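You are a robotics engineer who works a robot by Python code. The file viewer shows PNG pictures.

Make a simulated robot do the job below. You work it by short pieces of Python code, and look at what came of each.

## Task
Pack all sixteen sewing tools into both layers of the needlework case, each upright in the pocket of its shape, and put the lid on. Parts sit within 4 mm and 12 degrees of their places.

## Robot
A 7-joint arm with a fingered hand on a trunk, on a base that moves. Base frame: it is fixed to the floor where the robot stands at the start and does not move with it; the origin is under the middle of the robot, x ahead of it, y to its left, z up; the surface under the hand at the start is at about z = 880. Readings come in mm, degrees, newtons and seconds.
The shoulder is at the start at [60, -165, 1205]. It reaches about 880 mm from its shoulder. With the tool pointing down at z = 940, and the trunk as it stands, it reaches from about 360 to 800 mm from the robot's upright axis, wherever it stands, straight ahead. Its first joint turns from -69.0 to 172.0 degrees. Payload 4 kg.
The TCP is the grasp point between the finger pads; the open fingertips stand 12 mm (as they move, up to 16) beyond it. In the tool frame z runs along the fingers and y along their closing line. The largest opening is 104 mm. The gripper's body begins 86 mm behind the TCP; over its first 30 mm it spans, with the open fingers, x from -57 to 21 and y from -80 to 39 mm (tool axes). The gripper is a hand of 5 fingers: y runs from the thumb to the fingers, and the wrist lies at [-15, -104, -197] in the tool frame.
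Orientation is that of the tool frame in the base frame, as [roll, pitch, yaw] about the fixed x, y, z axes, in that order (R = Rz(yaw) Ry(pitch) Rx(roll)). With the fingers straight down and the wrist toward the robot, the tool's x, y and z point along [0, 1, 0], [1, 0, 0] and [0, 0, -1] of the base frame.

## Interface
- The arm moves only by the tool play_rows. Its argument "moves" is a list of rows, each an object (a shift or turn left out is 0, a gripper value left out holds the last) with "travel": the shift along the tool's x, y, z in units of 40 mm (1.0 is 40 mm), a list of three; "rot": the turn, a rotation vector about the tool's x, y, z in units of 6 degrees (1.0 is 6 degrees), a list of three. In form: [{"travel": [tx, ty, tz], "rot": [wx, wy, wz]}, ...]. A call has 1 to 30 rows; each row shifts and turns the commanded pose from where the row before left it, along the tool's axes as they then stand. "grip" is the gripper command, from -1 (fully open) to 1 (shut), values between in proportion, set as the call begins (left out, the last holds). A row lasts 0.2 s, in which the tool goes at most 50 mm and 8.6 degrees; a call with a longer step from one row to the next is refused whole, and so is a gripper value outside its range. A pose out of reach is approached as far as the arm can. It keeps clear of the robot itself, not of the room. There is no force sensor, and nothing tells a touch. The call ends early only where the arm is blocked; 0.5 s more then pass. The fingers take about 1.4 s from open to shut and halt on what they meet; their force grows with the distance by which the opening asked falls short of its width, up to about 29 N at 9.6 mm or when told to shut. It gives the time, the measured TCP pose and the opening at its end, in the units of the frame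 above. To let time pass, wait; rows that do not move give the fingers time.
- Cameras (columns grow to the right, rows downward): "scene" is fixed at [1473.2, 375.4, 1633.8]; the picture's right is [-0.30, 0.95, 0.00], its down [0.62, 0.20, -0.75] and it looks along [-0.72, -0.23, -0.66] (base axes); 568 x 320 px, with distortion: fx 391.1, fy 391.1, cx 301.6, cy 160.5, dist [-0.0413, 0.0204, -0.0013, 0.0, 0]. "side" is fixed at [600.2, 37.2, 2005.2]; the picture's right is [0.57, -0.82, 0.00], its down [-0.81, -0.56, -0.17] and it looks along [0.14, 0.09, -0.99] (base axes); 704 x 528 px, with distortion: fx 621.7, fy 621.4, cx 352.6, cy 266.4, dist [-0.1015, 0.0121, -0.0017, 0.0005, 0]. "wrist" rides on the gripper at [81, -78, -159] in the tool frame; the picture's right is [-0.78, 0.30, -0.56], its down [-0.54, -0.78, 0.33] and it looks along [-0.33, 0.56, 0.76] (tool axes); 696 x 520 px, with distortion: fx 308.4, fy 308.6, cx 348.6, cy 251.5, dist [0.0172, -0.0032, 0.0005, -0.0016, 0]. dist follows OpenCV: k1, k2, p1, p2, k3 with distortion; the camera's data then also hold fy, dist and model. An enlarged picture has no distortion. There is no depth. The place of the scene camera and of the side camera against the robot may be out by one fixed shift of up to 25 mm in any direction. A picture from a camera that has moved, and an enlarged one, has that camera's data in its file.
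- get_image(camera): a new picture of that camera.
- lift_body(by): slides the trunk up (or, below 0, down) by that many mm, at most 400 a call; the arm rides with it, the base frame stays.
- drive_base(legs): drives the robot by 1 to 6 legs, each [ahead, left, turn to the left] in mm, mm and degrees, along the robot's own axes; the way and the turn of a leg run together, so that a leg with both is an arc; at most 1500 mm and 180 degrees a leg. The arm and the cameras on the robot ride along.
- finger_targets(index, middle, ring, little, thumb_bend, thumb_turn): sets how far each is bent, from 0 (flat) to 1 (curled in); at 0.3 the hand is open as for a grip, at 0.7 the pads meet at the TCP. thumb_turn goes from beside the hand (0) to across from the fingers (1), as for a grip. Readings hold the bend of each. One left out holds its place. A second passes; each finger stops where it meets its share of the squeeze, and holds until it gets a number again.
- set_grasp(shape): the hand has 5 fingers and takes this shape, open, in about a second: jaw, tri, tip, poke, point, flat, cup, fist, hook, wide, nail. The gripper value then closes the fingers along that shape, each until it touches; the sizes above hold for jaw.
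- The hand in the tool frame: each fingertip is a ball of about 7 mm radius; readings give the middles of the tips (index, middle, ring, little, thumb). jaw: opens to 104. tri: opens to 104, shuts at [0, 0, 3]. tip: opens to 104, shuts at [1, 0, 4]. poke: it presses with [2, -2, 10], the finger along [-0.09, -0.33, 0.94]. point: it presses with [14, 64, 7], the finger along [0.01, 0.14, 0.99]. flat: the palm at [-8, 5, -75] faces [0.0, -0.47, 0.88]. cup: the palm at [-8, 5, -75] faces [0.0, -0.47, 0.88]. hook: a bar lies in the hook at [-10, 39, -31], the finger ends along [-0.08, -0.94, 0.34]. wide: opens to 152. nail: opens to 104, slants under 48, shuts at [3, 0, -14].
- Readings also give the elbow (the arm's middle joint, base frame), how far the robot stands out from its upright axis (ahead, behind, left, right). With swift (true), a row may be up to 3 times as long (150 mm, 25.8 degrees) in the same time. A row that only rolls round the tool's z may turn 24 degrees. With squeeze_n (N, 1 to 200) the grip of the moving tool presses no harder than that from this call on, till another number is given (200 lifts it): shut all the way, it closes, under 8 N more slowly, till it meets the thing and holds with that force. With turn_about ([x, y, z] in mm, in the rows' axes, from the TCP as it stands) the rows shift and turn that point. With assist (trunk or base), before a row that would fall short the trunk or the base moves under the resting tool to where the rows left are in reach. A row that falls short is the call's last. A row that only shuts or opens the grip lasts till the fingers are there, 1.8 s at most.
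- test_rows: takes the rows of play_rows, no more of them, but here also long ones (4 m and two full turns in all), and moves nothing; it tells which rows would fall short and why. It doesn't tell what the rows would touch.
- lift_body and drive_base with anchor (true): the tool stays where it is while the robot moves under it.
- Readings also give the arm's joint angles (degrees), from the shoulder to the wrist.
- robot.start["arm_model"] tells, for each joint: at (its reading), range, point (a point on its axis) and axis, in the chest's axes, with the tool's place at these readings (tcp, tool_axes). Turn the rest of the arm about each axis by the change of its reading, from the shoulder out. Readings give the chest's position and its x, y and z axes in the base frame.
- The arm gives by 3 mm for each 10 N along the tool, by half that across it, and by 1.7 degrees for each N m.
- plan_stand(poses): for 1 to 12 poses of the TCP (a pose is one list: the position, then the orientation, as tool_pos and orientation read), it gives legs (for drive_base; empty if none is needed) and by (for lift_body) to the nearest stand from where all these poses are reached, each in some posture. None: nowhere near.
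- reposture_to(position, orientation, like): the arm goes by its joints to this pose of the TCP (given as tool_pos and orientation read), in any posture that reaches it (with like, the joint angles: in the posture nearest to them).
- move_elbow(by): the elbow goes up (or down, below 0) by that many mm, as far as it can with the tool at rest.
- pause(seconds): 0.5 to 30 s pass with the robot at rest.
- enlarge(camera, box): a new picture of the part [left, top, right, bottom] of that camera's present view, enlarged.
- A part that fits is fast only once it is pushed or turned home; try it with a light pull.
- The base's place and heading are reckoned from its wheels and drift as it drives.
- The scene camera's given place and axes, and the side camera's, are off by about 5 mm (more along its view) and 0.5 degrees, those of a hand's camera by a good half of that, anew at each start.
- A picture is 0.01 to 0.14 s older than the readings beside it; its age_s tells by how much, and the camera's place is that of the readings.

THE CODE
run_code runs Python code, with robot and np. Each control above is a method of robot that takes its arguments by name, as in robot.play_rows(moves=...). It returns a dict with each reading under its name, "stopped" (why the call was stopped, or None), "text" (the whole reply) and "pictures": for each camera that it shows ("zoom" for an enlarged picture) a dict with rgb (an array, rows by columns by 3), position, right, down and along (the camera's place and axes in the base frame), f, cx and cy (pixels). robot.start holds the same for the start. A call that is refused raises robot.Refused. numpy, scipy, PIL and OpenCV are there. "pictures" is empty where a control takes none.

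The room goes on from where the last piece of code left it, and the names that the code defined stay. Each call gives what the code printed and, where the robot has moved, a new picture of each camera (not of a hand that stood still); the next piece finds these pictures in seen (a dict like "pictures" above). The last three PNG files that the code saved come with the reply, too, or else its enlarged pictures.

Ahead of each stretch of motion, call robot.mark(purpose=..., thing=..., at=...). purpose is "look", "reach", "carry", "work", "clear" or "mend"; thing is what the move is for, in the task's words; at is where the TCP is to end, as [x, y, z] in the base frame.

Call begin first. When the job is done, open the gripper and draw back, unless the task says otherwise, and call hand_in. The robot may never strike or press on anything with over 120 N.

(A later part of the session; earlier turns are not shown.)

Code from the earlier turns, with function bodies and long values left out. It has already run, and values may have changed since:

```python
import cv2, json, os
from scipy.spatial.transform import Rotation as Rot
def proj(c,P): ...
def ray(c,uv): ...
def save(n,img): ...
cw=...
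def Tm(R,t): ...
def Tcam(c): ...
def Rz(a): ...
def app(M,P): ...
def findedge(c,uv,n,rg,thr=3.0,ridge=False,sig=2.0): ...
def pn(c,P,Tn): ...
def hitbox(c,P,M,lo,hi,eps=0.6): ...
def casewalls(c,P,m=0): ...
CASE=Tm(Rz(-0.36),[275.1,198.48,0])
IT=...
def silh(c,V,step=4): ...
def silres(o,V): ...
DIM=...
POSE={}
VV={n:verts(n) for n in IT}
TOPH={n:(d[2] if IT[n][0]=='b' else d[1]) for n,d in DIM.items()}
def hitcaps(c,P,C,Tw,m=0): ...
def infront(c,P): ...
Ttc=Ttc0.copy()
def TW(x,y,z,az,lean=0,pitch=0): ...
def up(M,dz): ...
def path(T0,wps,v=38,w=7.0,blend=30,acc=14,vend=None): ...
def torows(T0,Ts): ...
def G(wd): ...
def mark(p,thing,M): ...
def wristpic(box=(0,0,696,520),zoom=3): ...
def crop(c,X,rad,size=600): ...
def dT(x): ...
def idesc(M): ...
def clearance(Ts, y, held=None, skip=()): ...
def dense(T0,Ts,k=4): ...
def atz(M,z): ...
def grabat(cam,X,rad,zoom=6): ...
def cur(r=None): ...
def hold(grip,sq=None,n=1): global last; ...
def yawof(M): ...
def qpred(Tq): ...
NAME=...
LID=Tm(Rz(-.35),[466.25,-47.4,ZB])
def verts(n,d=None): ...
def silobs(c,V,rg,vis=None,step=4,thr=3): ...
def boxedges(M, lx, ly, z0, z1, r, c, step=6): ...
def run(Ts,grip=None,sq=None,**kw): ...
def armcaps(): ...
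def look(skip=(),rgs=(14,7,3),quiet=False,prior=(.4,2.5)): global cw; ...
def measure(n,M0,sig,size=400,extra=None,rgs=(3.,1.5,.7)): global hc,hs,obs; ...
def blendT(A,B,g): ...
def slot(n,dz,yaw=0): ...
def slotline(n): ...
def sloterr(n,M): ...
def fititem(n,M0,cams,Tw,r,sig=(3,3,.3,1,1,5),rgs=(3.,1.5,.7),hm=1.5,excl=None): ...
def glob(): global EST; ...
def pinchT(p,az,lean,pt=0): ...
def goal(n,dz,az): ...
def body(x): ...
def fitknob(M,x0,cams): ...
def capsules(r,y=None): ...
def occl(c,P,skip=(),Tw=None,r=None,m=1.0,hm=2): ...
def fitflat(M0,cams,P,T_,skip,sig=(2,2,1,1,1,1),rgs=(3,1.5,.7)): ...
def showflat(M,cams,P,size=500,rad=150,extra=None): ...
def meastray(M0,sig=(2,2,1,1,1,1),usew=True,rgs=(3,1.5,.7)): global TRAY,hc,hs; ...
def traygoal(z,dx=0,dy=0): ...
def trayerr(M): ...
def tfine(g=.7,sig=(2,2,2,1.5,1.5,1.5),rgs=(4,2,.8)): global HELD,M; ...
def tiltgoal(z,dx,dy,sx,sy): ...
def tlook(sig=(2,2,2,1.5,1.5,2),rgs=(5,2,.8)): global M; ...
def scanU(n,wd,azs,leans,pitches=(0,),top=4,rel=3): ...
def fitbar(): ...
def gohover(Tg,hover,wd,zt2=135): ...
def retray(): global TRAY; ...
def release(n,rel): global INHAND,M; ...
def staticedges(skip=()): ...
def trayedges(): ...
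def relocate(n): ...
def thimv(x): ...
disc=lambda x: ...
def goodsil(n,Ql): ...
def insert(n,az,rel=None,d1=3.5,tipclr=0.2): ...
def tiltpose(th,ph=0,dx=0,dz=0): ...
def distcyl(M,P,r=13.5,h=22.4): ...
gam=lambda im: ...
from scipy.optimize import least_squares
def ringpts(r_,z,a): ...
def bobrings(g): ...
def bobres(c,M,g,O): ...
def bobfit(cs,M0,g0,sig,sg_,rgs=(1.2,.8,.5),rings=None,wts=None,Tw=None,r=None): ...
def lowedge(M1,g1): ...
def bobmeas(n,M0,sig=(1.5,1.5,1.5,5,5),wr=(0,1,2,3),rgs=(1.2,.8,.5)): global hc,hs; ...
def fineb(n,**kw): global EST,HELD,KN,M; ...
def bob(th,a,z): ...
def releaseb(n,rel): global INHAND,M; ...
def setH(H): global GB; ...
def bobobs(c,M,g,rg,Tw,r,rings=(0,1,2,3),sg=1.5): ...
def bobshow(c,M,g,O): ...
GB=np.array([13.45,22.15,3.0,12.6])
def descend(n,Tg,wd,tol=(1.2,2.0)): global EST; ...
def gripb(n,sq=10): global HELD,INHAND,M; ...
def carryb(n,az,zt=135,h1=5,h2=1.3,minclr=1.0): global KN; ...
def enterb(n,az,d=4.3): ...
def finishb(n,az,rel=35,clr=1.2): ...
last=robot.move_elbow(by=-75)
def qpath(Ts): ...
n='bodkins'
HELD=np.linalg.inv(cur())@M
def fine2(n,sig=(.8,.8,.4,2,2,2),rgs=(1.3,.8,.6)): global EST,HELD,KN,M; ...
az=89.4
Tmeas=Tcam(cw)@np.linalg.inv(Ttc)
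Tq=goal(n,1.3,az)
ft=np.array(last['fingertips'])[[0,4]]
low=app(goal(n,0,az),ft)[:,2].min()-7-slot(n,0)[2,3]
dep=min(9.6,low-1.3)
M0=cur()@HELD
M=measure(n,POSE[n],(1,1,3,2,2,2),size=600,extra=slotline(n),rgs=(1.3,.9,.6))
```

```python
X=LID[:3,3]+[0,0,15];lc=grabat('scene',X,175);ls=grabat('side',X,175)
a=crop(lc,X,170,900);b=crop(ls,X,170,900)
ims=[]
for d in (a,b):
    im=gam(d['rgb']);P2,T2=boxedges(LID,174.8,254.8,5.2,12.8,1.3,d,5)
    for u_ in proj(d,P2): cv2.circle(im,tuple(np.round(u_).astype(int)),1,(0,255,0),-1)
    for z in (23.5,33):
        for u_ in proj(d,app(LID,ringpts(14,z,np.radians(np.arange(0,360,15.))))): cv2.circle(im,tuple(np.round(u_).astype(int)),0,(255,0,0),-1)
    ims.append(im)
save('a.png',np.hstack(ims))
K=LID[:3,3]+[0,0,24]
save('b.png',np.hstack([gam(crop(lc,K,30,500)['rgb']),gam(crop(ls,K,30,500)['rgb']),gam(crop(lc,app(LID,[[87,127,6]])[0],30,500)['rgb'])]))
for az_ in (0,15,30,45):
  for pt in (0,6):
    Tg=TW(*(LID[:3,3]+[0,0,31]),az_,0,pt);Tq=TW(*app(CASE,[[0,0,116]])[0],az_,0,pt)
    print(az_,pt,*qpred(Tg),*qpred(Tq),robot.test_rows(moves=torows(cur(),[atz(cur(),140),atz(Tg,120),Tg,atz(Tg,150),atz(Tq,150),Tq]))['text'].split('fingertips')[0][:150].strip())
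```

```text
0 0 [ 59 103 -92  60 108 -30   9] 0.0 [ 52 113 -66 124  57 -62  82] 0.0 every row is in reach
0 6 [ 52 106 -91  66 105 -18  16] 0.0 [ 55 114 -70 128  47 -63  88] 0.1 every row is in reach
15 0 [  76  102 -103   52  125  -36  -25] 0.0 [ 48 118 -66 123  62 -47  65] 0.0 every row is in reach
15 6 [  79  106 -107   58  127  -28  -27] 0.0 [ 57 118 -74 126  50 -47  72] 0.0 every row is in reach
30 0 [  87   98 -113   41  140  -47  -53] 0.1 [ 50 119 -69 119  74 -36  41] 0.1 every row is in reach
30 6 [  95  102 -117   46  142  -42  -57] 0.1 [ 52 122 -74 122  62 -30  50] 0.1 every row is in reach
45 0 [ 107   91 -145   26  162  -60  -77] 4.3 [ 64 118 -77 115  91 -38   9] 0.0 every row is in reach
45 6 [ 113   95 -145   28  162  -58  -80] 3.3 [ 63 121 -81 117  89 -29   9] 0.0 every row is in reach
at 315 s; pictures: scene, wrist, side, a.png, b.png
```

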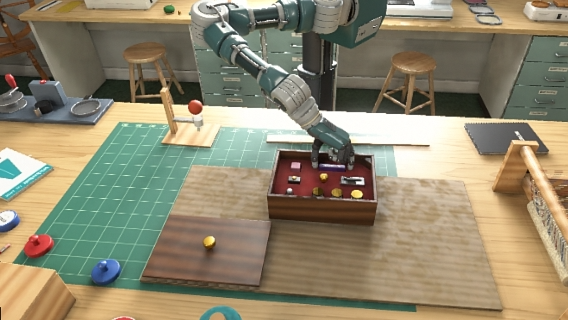

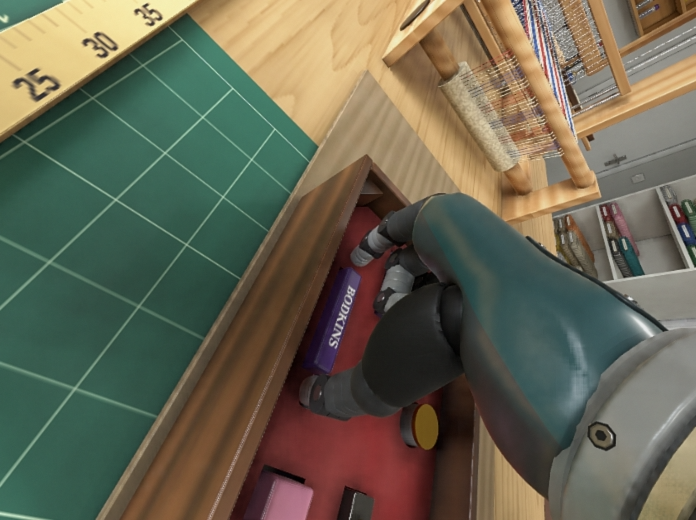

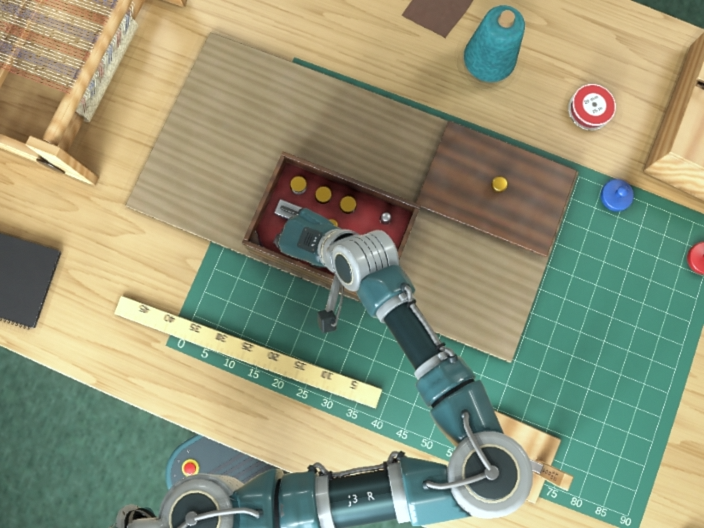

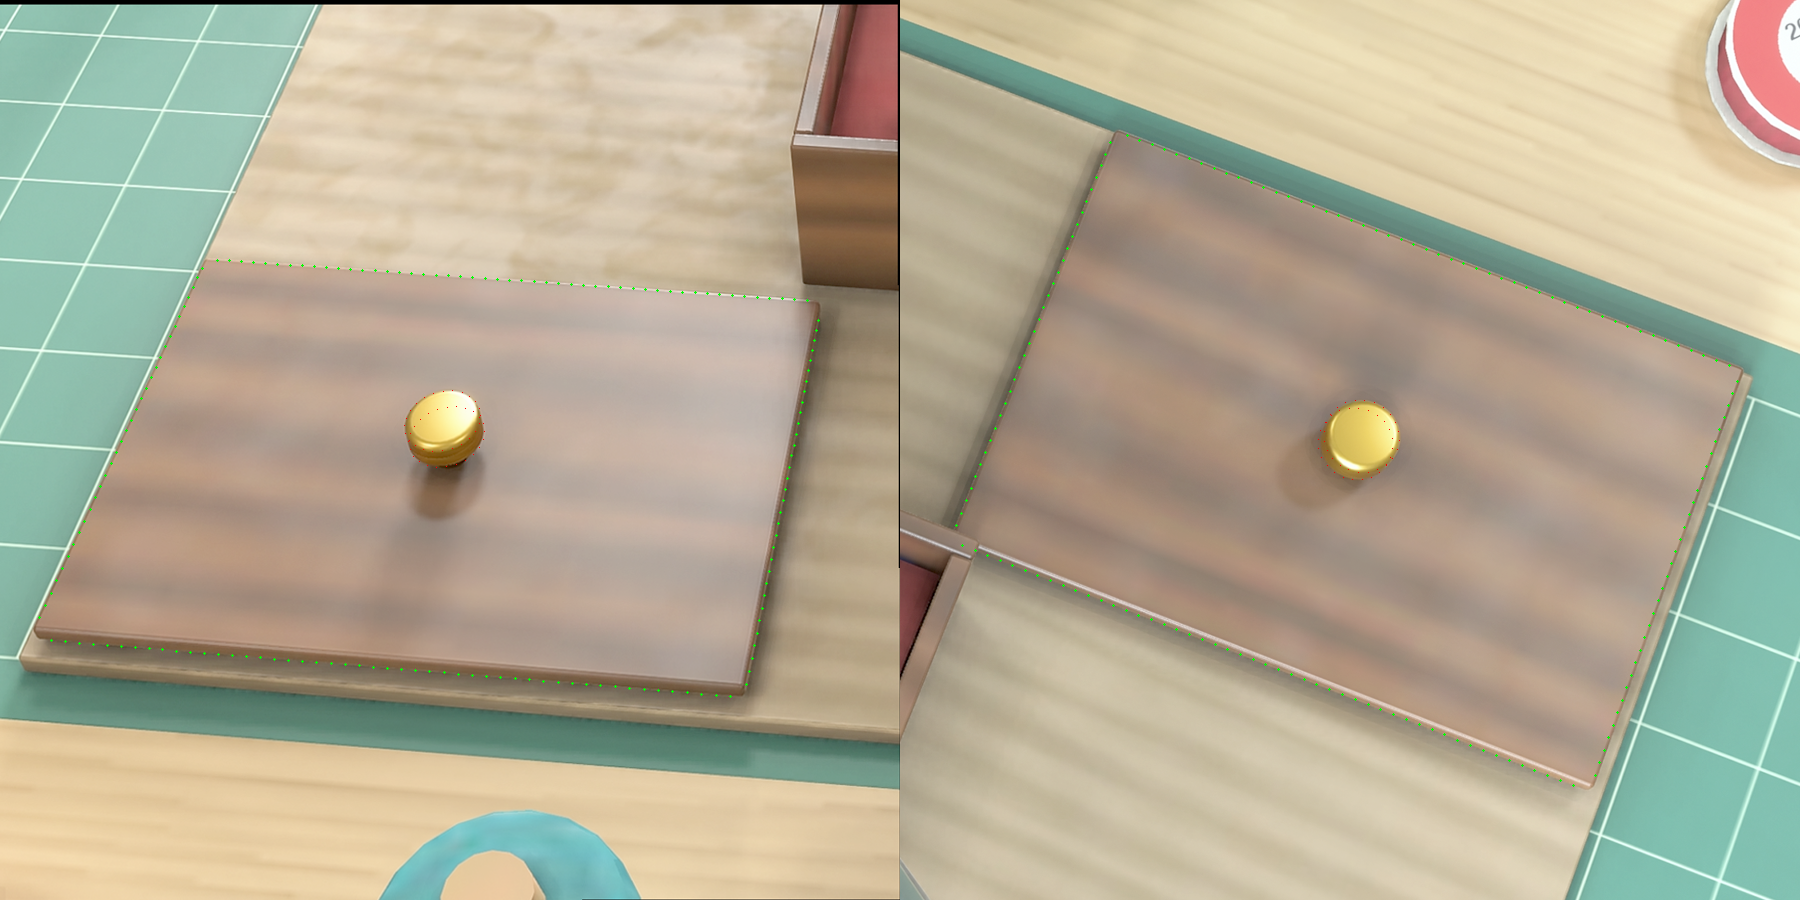

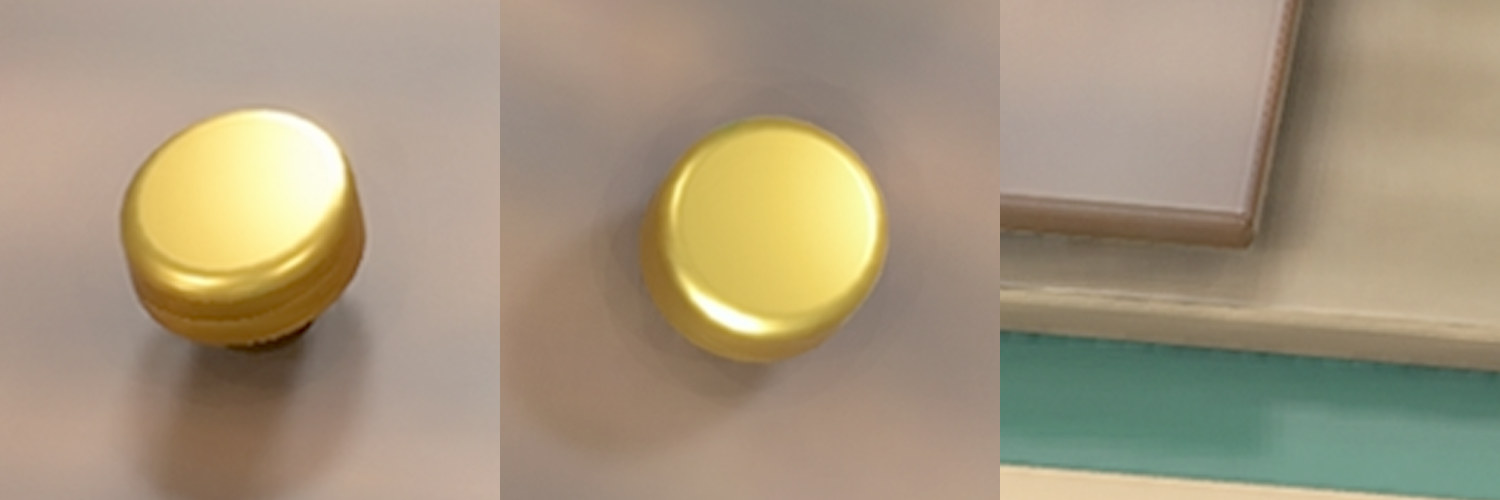

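```python
IT['knob']=['c',[28,11,2.5]];DIM['knob']=[28,11,2.5]
x=np.r_[LID[0,3],LID[1,3],8.2+22.5,28,11.5,2.5];mk=lambda x:verts('knob',x[3:])+x[:3]
for rg in (2.5,1.2,.7):
    ob=[silobs(c,mk(x),rg*c['f']/np.linalg.norm(c['position']-x[:3]),lambda c,Q,uv,nn:np.ones(len(Q),bool),step=3) for c in (lc,ls)]
    x0=x.copy();res=least_squares(lambda x:np.concatenate([silres(o,mk(x)) for o in ob]+[(x-x0)*.2]),x,loss='cauchy',f_scale=.7);x=res.x;print(x.round(2))
KN_=x.copy();print('knob z above lid base',x[2]-8.2,x[2]+x[4]-8.2,LID[:3,3])
ims=[]
for c in (lc,ls):
    d=crop(c,K,30,500);im=d['rgb'].copy()
    for u_ in silh(d,mk(x),7)[0]: cv2.circle(im,tuple(np.round(u_).astype(int)),1,(255,0,0),-1)
    ims.append(im)
save('a.png',np.hstack(ims)); IT.pop('knob'); print(NAME)
```

```text
[466.2  -47.71  30.14  27.35  12.36   2.41]
[466.2  -47.72  30.25  27.38  12.33   2.29]
[466.24 -47.74  30.64  27.36  11.82   1.76]
knob z above lid base 22.435968617943107 34.25756104570536 [466.25 -47.4    8.2 ]
{'hooks': 'hooks box', 'needles': 'needle box', 'wood': 'wooden bar', 'tape': 'tape measure', 'cushion': 'pincushion', 'wax': 'wax', 'bottle': 'small bottle', 'bodkins': 'bodkin case', 'pink': 'pink block', 'silver': 'steel tool', 'black': 'black tool', 'thimble': 'thimble', 'spA': 'bobbin', 'spB': 'bobbin', 'spC': 'bobbin', 'tray': 'upper tray', 'lid': 'lid'}
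at 315 s; pictures: a.png
```

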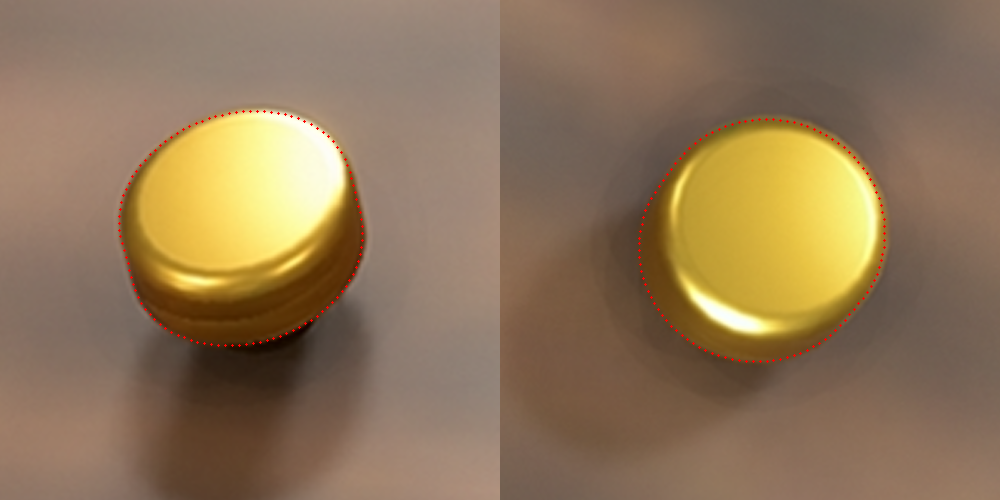

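```python
LID[1,3]=-47.55
TgL=pinchT(np.array([466.25,-47.7,8.2+28.2]),12,0,0);mark('reach','lid',TgL)
glob();T0_=cur();Ts=path(T0_,[atz(T0_,140),atz(TgL,125),up(TgL,30)],v=40,w=7.5,blend=[32,60],acc=14)
c1=clearance(dense(T0_,Ts)[6:],46);print(len(Ts),c1,clearance(dense(T0_,Ts)[:7],45.7));print(qpath(Ts)[::3].astype(int));t=robot.test_rows(moves=torows(cur(),Ts+[TgL]))['text'];print(t[:60])
assert t.startswith('every') and c1.get('wall',99)>5
run(Ts)
pred=cur();look(rgs=(20,10,5,3));EST=blendT(pred,cur(),.7)
X=CASE[:3,3]+[0,0,65];hc=grabat('scene',X,150);hs=grabat('side',X,150)
for m in ['silver','black','thimble','pink','bodkins','spA','spB','spC']:
    if m.startswith('sp'):
        cs=[crop(c,POSE[m][:3,3]+[0,0,10],26,400) for c in (hc,hs)];M,g_,OO=bobfit(cs,Tm(np.eye(3),POSE[m][:3,3]),GB,(1,1,2,1.5,1.5),(.001,)*4,rings=[(0,1),(0,1)],wts=[.3,.3],rgs=(1.2,.8))
    else: M,obs=fititem(m,POSE[m],[hc,hs],cur(),last,sig=(1,1,2,1.5,1.5,2 if IT[m][0]=='b' else .01),rgs=(1.3,.8),excl=lambda c,Ql:~goodsil(m,Ql))
    sloterr(m,M)
save('a.png',np.hstack([gam(crop(c,X,150,900)['rgb']) for c in (hc,hs)]))
```

```text
16 {'bodkins': 15.7, 'wall': 19.9} {'bodkins': 1.6, 'tray': 3.3, 'wall': 11.9}
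[[ 78 116 -92 116 112 -43 -52   0]
 [ 79 120 -83 112 114 -51 -46   0]
 [ 77 121 -84 100 113 -47 -36   0]
 [ 73 117 -84  84 111 -45 -24   0]
 [ 69 109 -84  64 108 -44 -11   0]
 [ 72 104 -94  56 116 -39 -15   0]]
every row is in reach
fingertips at the last pose, as now be
t=319.6 goal xyz=[466.83 -47.64  69.73] az=12.00 lean=-0.00 pitch=-0.00 read-goal [-0.1  0.9 -0.6] w 76.7 q [ 70 105 -92  58 114 -38 -13] tips [0.1, 45.2, 4.2] [-0.6, -46.0, 2.9]
 look n=75 inl=0.85 med=0.19px sd=[1.47 1.17 0.63] xyz=[464.59 -48.64  69.07] az=12.04 lean=-0.19 pitch=-0.02 shift [-2.24 -1.01 -0.66]
 fit silver dx [-0.26  0.23  0.54 -1.1   0.14 -0.49] sd [0.06 0.09 0.11 0.36 0.56 0.2 ] n [172, 176] inl 0.93
  => silver off=[0.58 0.44] dz=-9.84 yaw=0.58 tilt=[-0.6 -0.1] worst=0.87
 fit black dx [-0.16 -0.07  0.08 -0.41  0.63  0.53] sd [0.1  0.11 0.18 0.81 1.14 0.62] n [95, 100] inl 0.75
  => black off=[-0.88  0.61] dz=-9.68 yaw=0.11 tilt=[ 0.1 -0.1] worst=0.91
 fit thimble dx [-0.48 -0.04 -0.47 -0.38  0.28  0.  ] sd [0.16 0.15 0.21 1.15 1.17 0.01] n [67, 87] inl 0.64
  => thimble off=[-0.21 -0.49] dz=-10.29 yaw=0.00 tilt=[2.1 1.2] worst=0.54
 fit pink dx [-0.03  0.03  0.39 -0.05  0.12  0.22] sd [0.1  0.11 0.25 1.47 1.07 0.68] n [62, 62] inl 0.95
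  => pink off=[ 0.65 -1.02] dz=-10.22 yaw=0.41 tilt=[0.1 0.1] worst=1.11
 fit bodkins dx [-0.21  0.11 -0.21  0.04  0.06  0.07] sd [0.07 0.11 0.13 0.35 1.47 0.19] n [108, 107] inl 0.97
  => bodkins off=[-1.22 -0.39] dz=-10.49 yaw=0.04 tilt=[ 0.2 -0. ] worst=1.25
 bob pos=[321.79 233.38  52.32] yaw=-0.00 tilt=[0.14 0.58] g [13.45 22.15  3.   12.6 ] sd [0.1  0.11 0.12 0.91 0.6  0.   0.   0.   0.  ] inl 0.89
  => spA off=[-0.1 -1.1] dz=-9.91 yaw=0.00 tilt=[0.1 0.6] worst=1.11
 bob pos=[321.43 187.29  52.37] yaw=-0.00 tilt=[0.17 0.2 ] g [13.45 22.15  3.   12.6 ] sd [0.1  0.11 0.12 0.9  0.6  0.   0.   0.   0.  ] inl 0.90
  => spB off=[ 0.04 -0.2 ] dz=-9.87 yaw=0.00 tilt=[0.2 0.2] worst=0.20
 bob pos=[322.69 280.65  52.34] yaw=-0.00 tilt=[0.3  0.66] g [13.45 22.15  3.   12.6 ] sd [0.1  0.11 0.12 0.9  0.6  0.   0.   0.   0.  ] inl 0.88
  => spC off=[ 0.29 -0.83] dz=-9.90 yaw=0.00 tilt=[0.3 0.7] worst=0.88
at 320 s; pictures: scene, wrist, side, a.png
```

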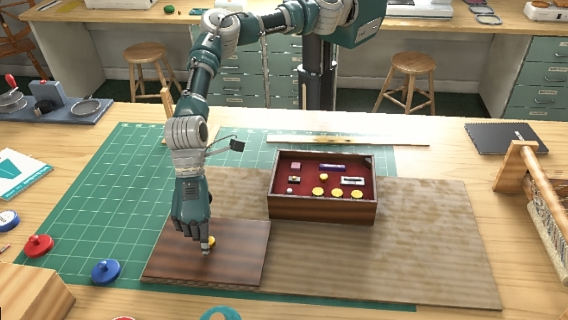

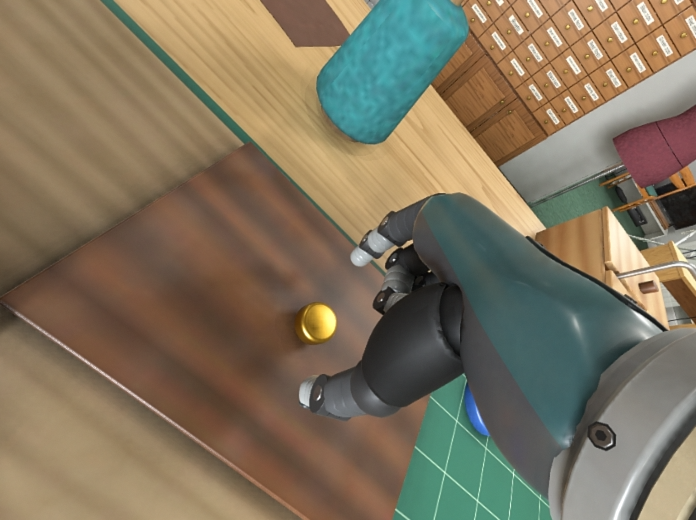

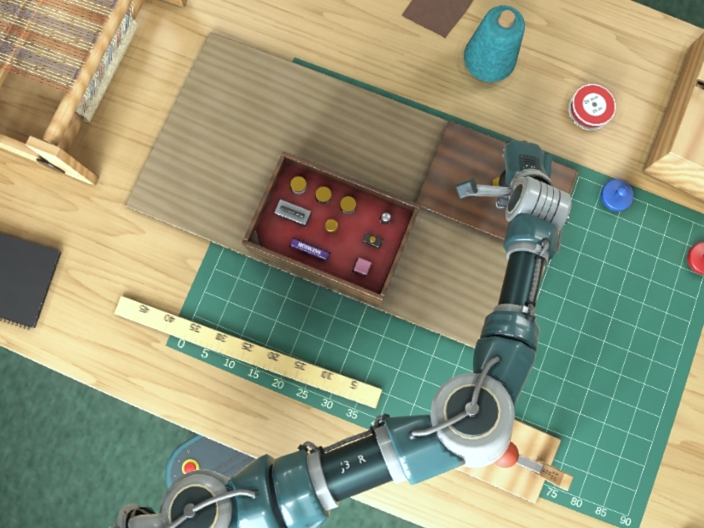

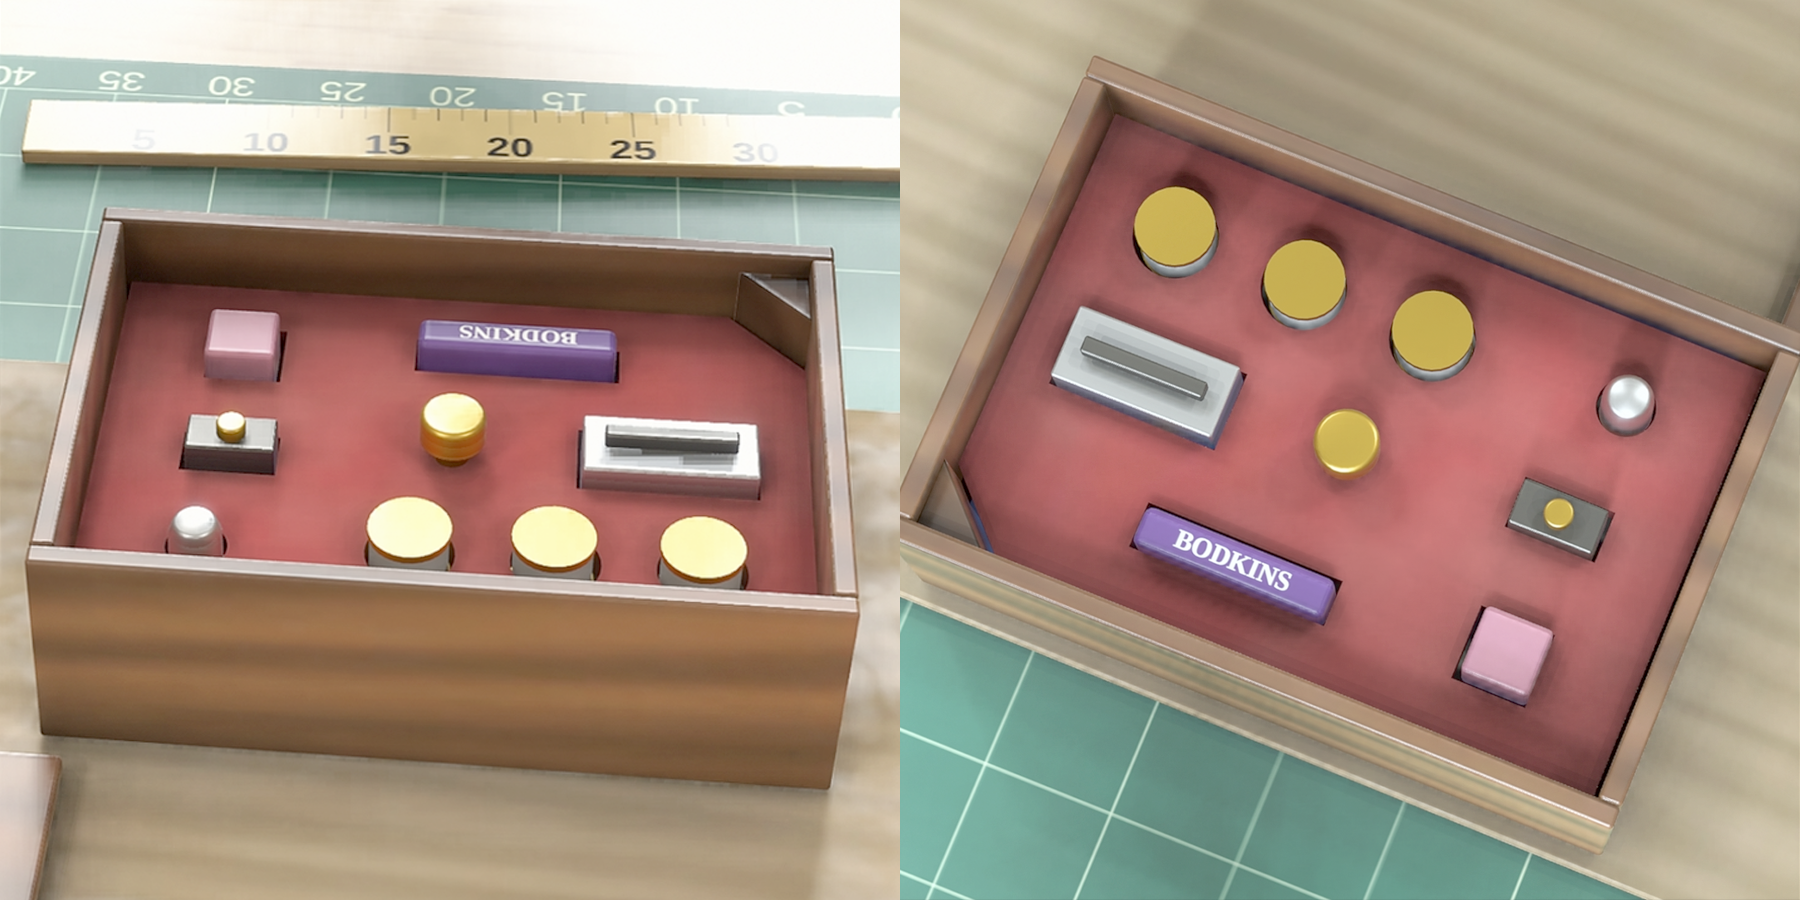

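```python
IT['knob']=['c',[27.4,12,2]];DIM['knob']=[27.4,12,2];VV['knob']=verts('knob');TOPH['knob']=12.;POSE['knob']=Tm(np.eye(3),[466.24,-47.74,30.55])
last=robot.set_grasp(shape='tri');SHAPE='tri';print(last['fingertips'],last['gripper_width'])
EST=pred.copy();look(rgs=(20,10,5,3),prior=(.25,2.5))
im=cw['rgb'].copy()
for u_,k_ in zip(*cw['dbg']): cv2.circle(im,tuple(np.round(u_).astype(int)),3,(0,255,0) if k_ else (255,0,0),-1)
save('a.png',cv2.resize(im,None,fx=.6,fy=.6,interpolation=cv2.INTER_AREA))
```

```text
[[8.5, 58.4, 3.7], [-9.5, 52.5, 5.1], [-24.9, -6.7, -55.9], [-35.9, -8.8, -62.0], [0.3, -58.9, 1.7]] 100.0
 look n=145 inl=0.79 med=0.41px sd=[0.43 0.41 0.25] xyz=[467.7  -48.14  69.66] az=12.09 lean=0.02 pitch=-0.02 shift [ 0.87 -0.5  -0.07]
at 321 s; pictures: scene, wrist, side, a.png
```

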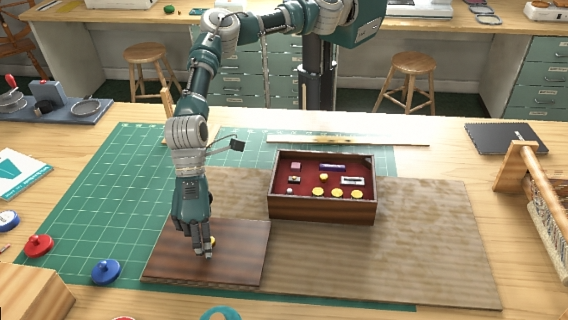

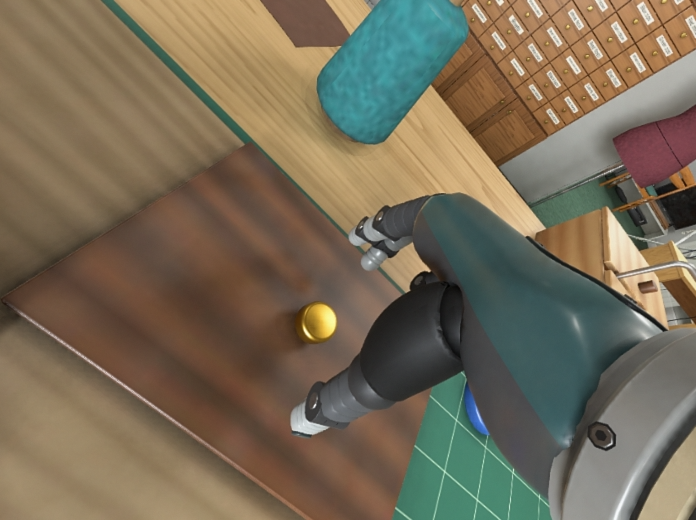

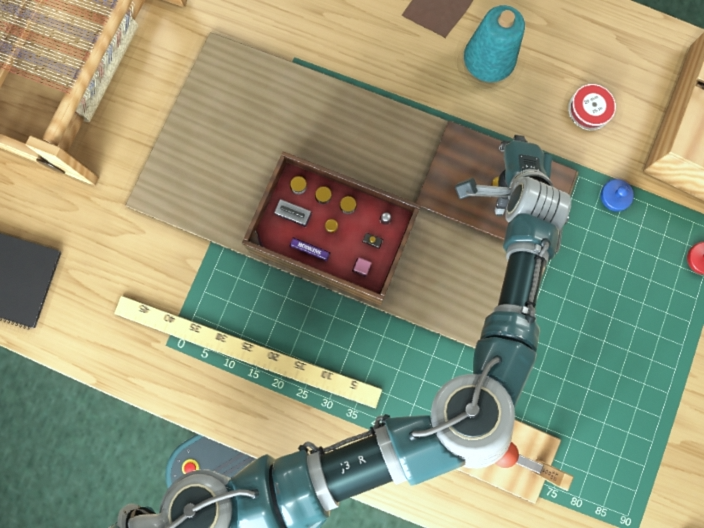

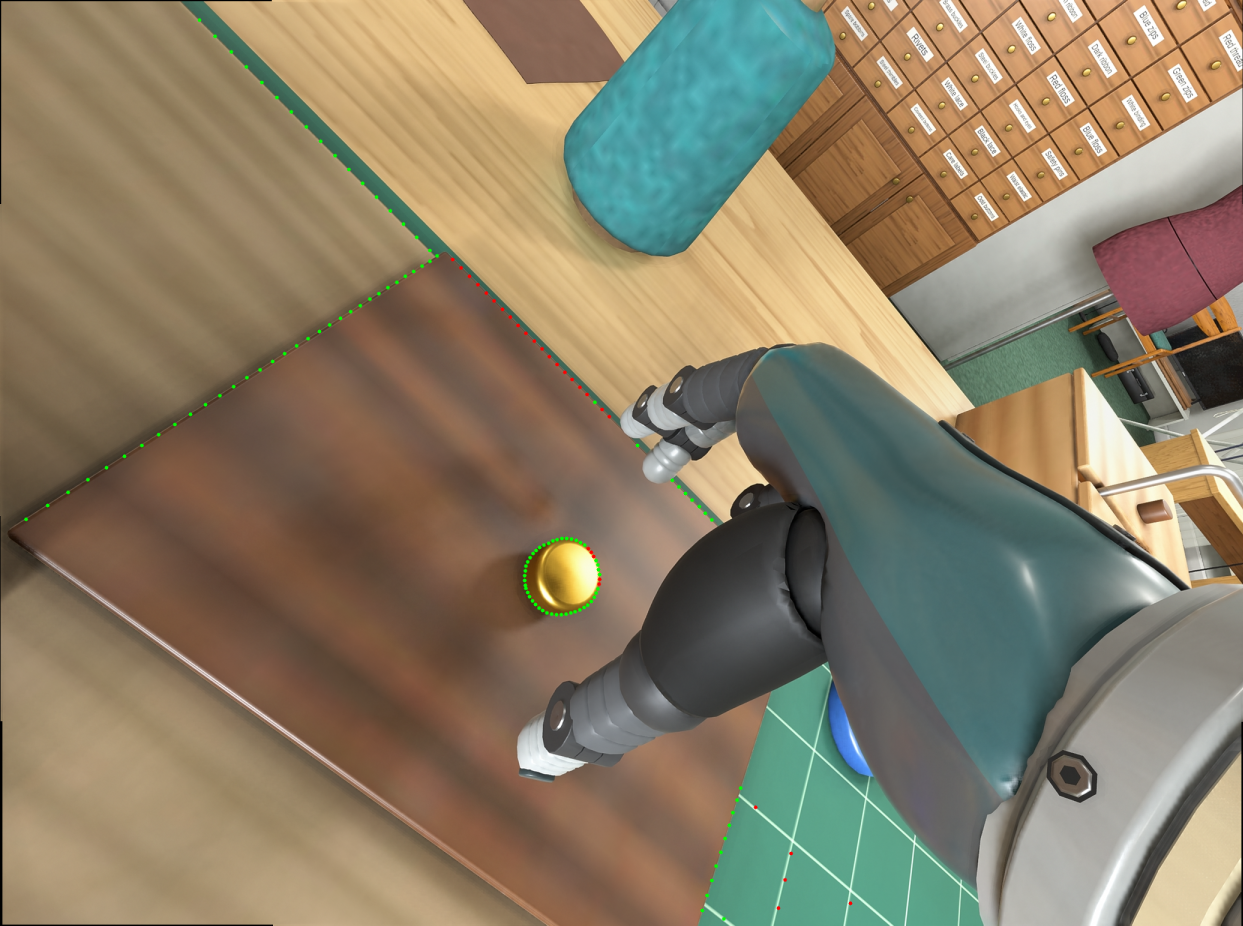

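```python
EST=blendT(pred,cur(),.7)
TgL=pinchT(np.array([466.24,-47.74,8.2+28.2]),12,0,0)@Tm(np.eye(3),[0,-1,0])
run(path(cur(),[TgL],v=9,acc=3.5,vend=5),grip=G(40))
pred=cur();look(prior=(.25,2.5));e=(np.linalg.inv(TgL)@cur())[:3,3];print(e.round(2),last['fingertips'])
assert abs(e[0])<1.8 and abs(e[1])<2.2 and abs(e[2])<1.8
hold(1,24);print(last['fingertips'])
save('a.png',crop(wristpic(),np.array([466.24,-47.74,36]),45,600)['rgb'])
```

```text
t=322.1 goal xyz=[465.84 -47.89  39.73] az=12.00 lean=-0.00 pitch=-0.00 read-goal [ 0.6 -1.6 -0.4] w 40.1 q [ 71 104 -99  57 119 -33 -16] tips [8.7, 27.2, 4.4] [0.3, -28.1, 3.2]
 look n=117 inl=0.91 med=0.56px sd=[0.37 0.41 0.23] xyz=[465.95 -48.34  38.61] az=12.10 lean=-0.16 pitch=-0.12 shift [ 0.11 -0.45 -1.12]
[-0.46  0.01  1.12] [[8.7, 27.2, 4.4], [-9.5, 27.9, 4.2], [-24.9, -6.7, -55.9], [-35.9, -8.8, -62.0], [0.3, -28.1, 3.2]]
t=323.5 None w 19.3 tips [9.1, 15.6, 4.5] [-0.8, -17.7, 2.7]
[[9.1, 15.6, 4.5], [-9.5, 16.3, 3.7], [-24.8, -6.7, -57.6], [-35.7, -8.2, -64.4], [-0.8, -17.7, 2.7]]
at 323 s; pictures: scene, wrist, side, a.png
```

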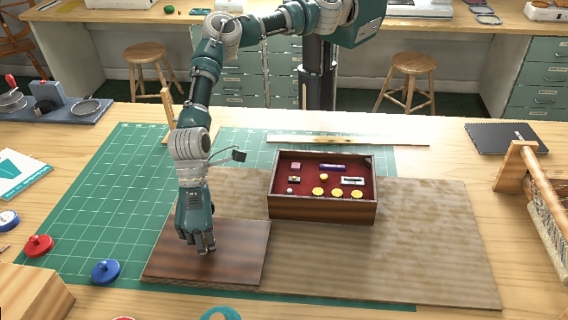

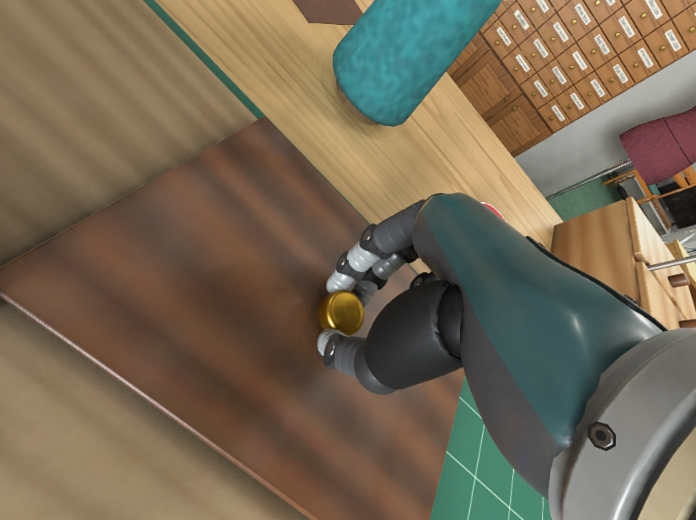

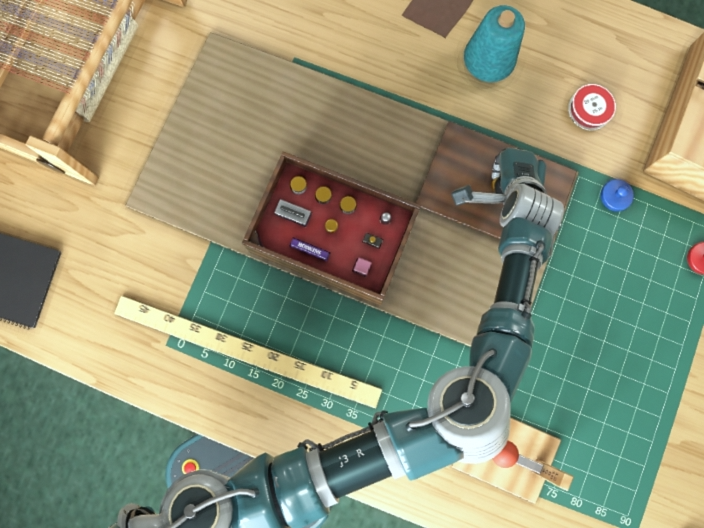

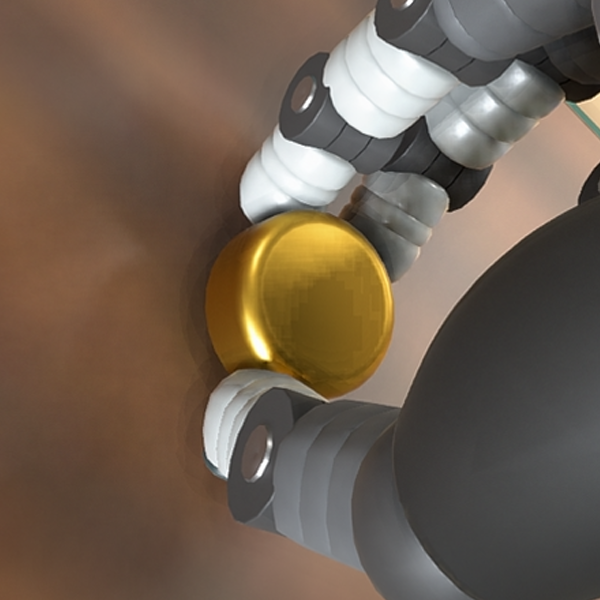

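```python
def lidedges(M,c,step=4):
    P,T_=boxedges(M,174.8,254.8,5.2,12.8,1.3,c,step);iM=np.linalg.inv(M);return app(iM,P),T_@M[:3,:3]
def fitlid(M0,cams,sig=(2,2,1,1,1,1),rgs=(2.5,1.3,.7),toponly=False):
    x=np.zeros(6);mk=lambda x:M0@dT(x)
    for rg in rgs:
        O=[]
        for c in cams:
            Mx=mk(x);P,T_=lidedges(Mx,c)
            if toponly: m=P[:,2]>9;P,T_=P[m],T_[m]
            Q=app(Mx,P);v=infront(c,Q)
            v[v]=~(hitcaps(c,Q[v],capsules(last),cur(),4)|hitbox(c,Q[v],Mx,(-15,-15,14.5),(15,15,35))|casewalls(c,Q[v]+[0,0,1.5],0))
            if c['position'][2]>700 and v.any(): v[v]=~hitcaps(c,Q[v],armcaps(),np.eye(4))
            if not v.any(): O.append((c,P[v],np.zeros((0,2)),np.zeros((0,2)),1));continue
            mmpx=np.linalg.norm(M0[:3,3]-c['position'])/c['f'];uv,nn=pn(c,Q[v],T_[v]@Mx[:3,:3].T);d,ok,g=findedge(c,uv,nn,max(2,rg/mmpx),2.5)
            O.append((c,P[v][ok],(uv+nn*d[:,None])[ok],nn[ok],mmpx/(0.15+0.3*mmpx)))
        f=lambda x:np.concatenate([((proj(c,app(mk(x),P))-t)*nn).sum(1)*w_ for c,P,t,nn,w_ in O if len(P)])
        def ff(x):
            e=f(x);k_=max(1.,rg);return np.r_[np.sign(e)*k_*np.sqrt(np.log1p((e/k_)**2)),x/np.array(sig)*3]
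        res=least_squares(ff,x);x=res.x
    e=f(x);cov=np.linalg.inv(res.jac.T@res.jac)*9
    print(' lid dx',x.round(2),'sd',np.sqrt(np.diag(cov)).round(2),'n',[len(o[1]) for o in O],'inl %.2f'%(np.abs(e)<1.5).mean(),idesc(mk(x)))
    return mk(x),O
def showlid(M,O,size=800,rad=165):
    ims=[]
    for c,P,t,nn,w_ in O:
        if c['position'][2]<700: d=dict(c);s=size/c['rgb'].shape[0];d['rgb']=cv2.resize(c['rgb'],None,fx=s,fy=s,interpolation=cv2.INTER_AREA);d['f']*=s;d['cx']*=s;d['cy']*=s;d['rgb']=d['rgb'][:,:size]
        else: d=crop(c,app(M,[[0,0,10]])[0],rad,size)
        im=gam(d['rgb'])
        for u_ in proj(d,app(M,lidedges(M,c)[0])): cv2.circle(im,tuple(np.round(np.clip(u_,-9,9999)).astype(int)),0,(255,0,0),-1)
        if len(P):
            for u_ in proj(d,c['position']+ray(c,t)*200): cv2.circle(im,tuple(np.round(u_).astype(int)),1,(0,255,0),-1)
        ims.append(im)
    save('a.png',np.hstack(ims))
POSE.pop('knob');Tg0=cur().copy()
X=LID[:3,3]+[0,0,15];lc=grabat('scene',X,175);ls=grabat('side',X,175)
ML,O=fitlid(LID,[lc,ls]);showlid(ML,O)
HELD=np.linalg.inv(cur())@ML;print(HELD.round(3))
CR=CASE.copy();CR[0,3]=274.9
def lidgoal(z,dx=0,dy=0,sx=0,sy=0,yaw=0): return CR@Tm(Rot.from_rotvec([sy,sx,0]).as_matrix()@Rz(yaw),[dx,dy,z])@np.linalg.inv(HELD)
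T0_=cur();Tp=lidgoal(104);Ts=path(T0_,[atz(T0_,160),atz(Tp,160),Tp],v=26,blend=[30,18],acc=7,vend=5)
print(len(Ts),[np.round((t_@HELD)[:3,3]).tolist() for t_ in Ts]);print(qpath(Ts)[::3].astype(int));print(robot.test_rows(moves=torows(cur(),Ts))['text'][:60])
```

```text
lid dx [-0.09  0.21  1.71 -0.24  0.31 -0.07] sd [0.09 0.08 0.15 0.1  0.12 0.06] n [176, 123] inl 0.88 pos=[466.16 -47.34   9.91] yaw=-0.42 tilt=[0.31 0.24]
[[-0.22  0.98  0.01  0.85]
 [ 0.98  0.22  0.    0.47]
 [ 0.    0.01 -1.   28.7 ]
 [ 0.    0.    0.    1.  ]]
22 [[466.0, -47.0, 14.0], [466.0, -47.0, 25.0], [466.0, -47.0, 42.0], [466.0, -47.0, 65.0], [466.0, -47.0, 91.0], [465.0, -46.0, 115.0], [453.0, -31.0, 130.0], [438.0, -11.0, 131.0], [423.0, 9.0, 131.0], [407.0, 29.0, 131.0], [392.0, 48.0, 131.0], [376.0, 68.0, 131.0], [361.0, 88.0, 131.0], [345.0, 108.0, 131.0], [330.0, 128.0, 131.0], [315.0, 148.0, 131.0], [299.0, 167.0, 131.0], [286.0, 184.0, 131.0], [277.0, 196.0, 125.0], [275.0, 198.0, 114.0], [275.0, 198.0, 107.0], [275.0, 198.0, 104.0]]
[[ 71 103 -99  56 120 -34 -17   0]
 [ 69 106 -88  58 112 -42 -12   0]
 [ 66 111 -75  65 103 -50  -4   0]
 [ 61 117 -73  86  94 -46  14   0]
 [ 58 121 -70 101  84 -45  33   0]
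 [ 56 121 -67 114  74 -49  50   0]
 [ 55 118 -64 123  67 -55  63   0]
 [ 54 117 -67 124  62 -54  66   0]]
every row is in reach
fingertips at the last pose, as now be
at 323 s; pictures: scene, wrist, side, a.png
```

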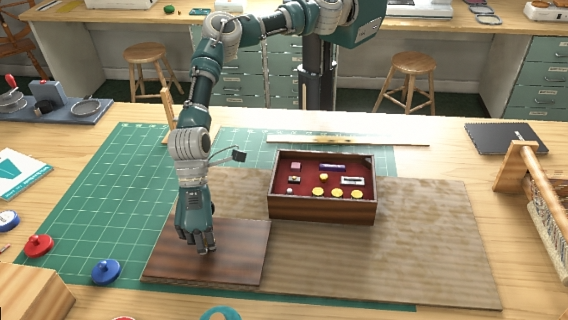

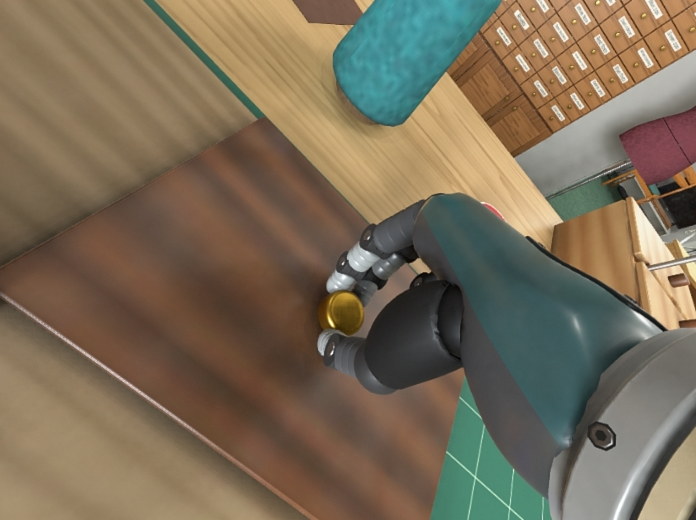

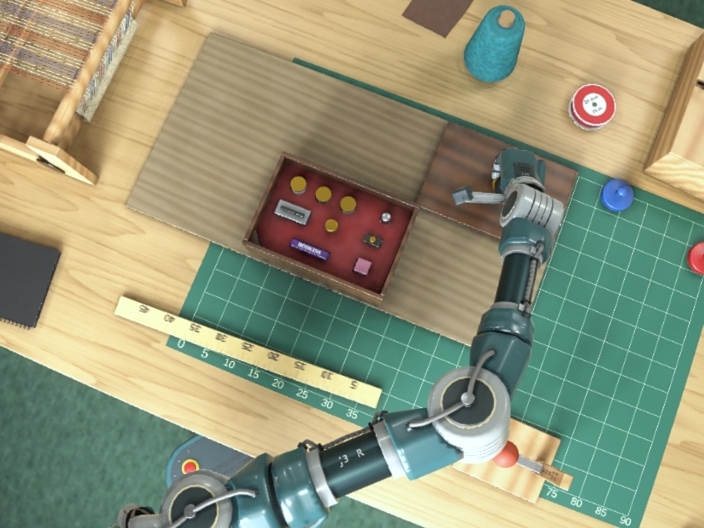

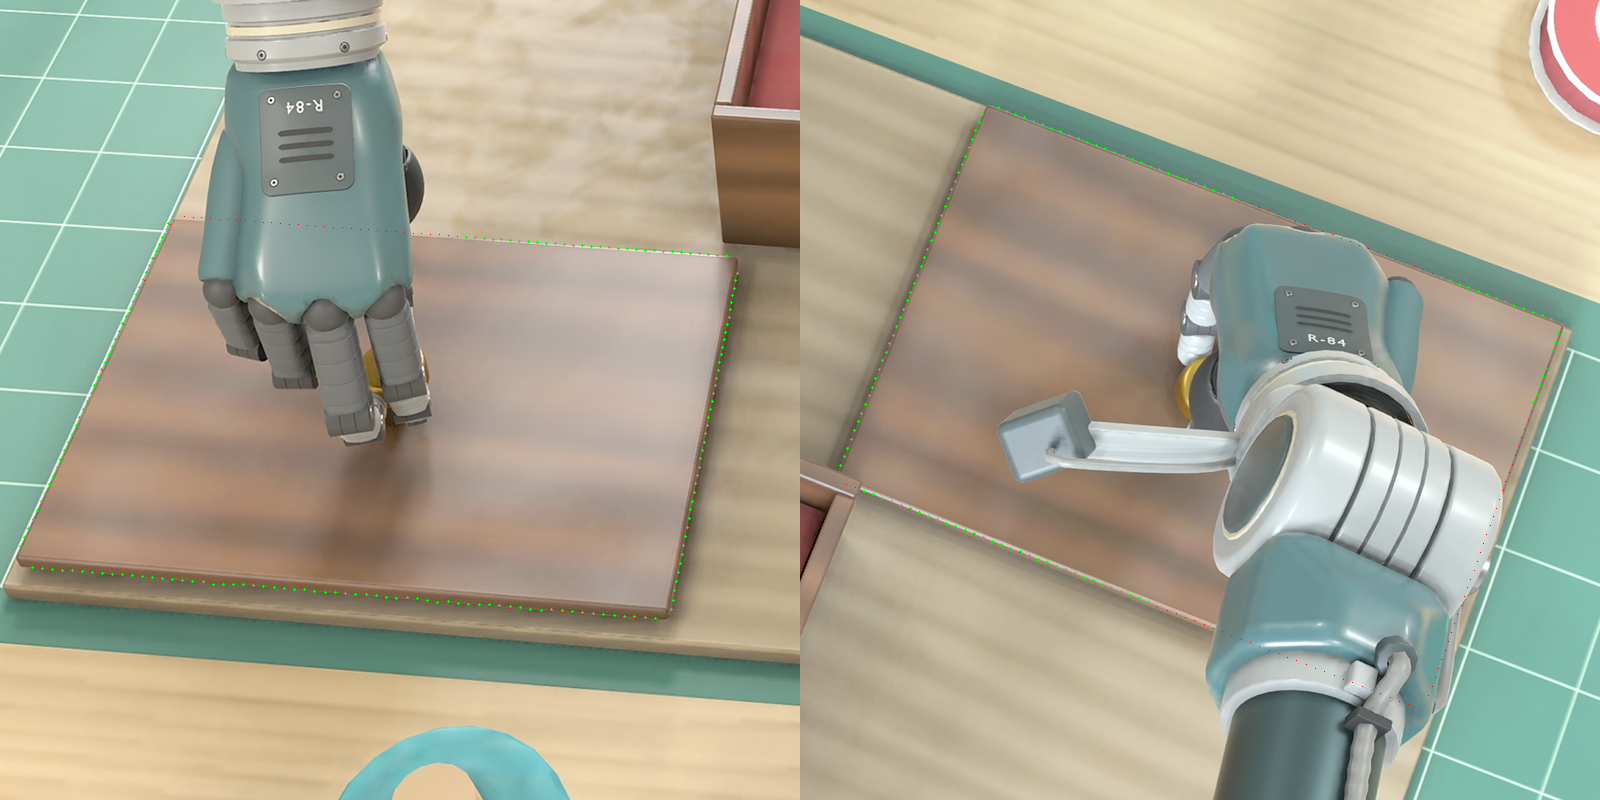

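```python
mark('carry','lid',lidgoal(84.8));INHAND=None;LID0=LID.copy()
run(Ts+[Tp]);pred=cur();LID=cur()@HELD
X=LID[:3,3]+[0,0,0];lc=grabat('scene',X,175);ls=grabat('side',X,175)
ML,O=fitlid(LID,[lc,ls],sig=(3,3,3,2,2,2),rgs=(5,2.5,1.3,.7));showlid(ML,O);print(last['fingertips'])
```

```text
t=329.1 goal xyz=[274.54 197.36 132.69] az=12.16 lean=-0.33 pitch=0.24 read-goal [ 1.5  3.2 -0.1] w 15.5 q [ 55 117 -66 124  64 -55  66] tips [10.4, 15.7, 3.7] [0.1, -17.4, 3.2]
 lid dx [ 0.22  1.77 -1.57  0.05 -1.14  2.95] sd [0.08 0.09 0.12 0.08 0.08 0.06] n [181, 130] inl 0.85 pos=[275.13 200.25 102.43] yaw=2.59 tilt=[-1.14 -0.07]
[[10.4, 15.7, 3.7], [-10.3, 14.9, 3.2], [-25.0, -4.1, -66.0], [-36.1, -5.4, -69.5], [0.1, -17.4, 3.2]]
at 329 s; pictures: scene, wrist, side, a.png
```

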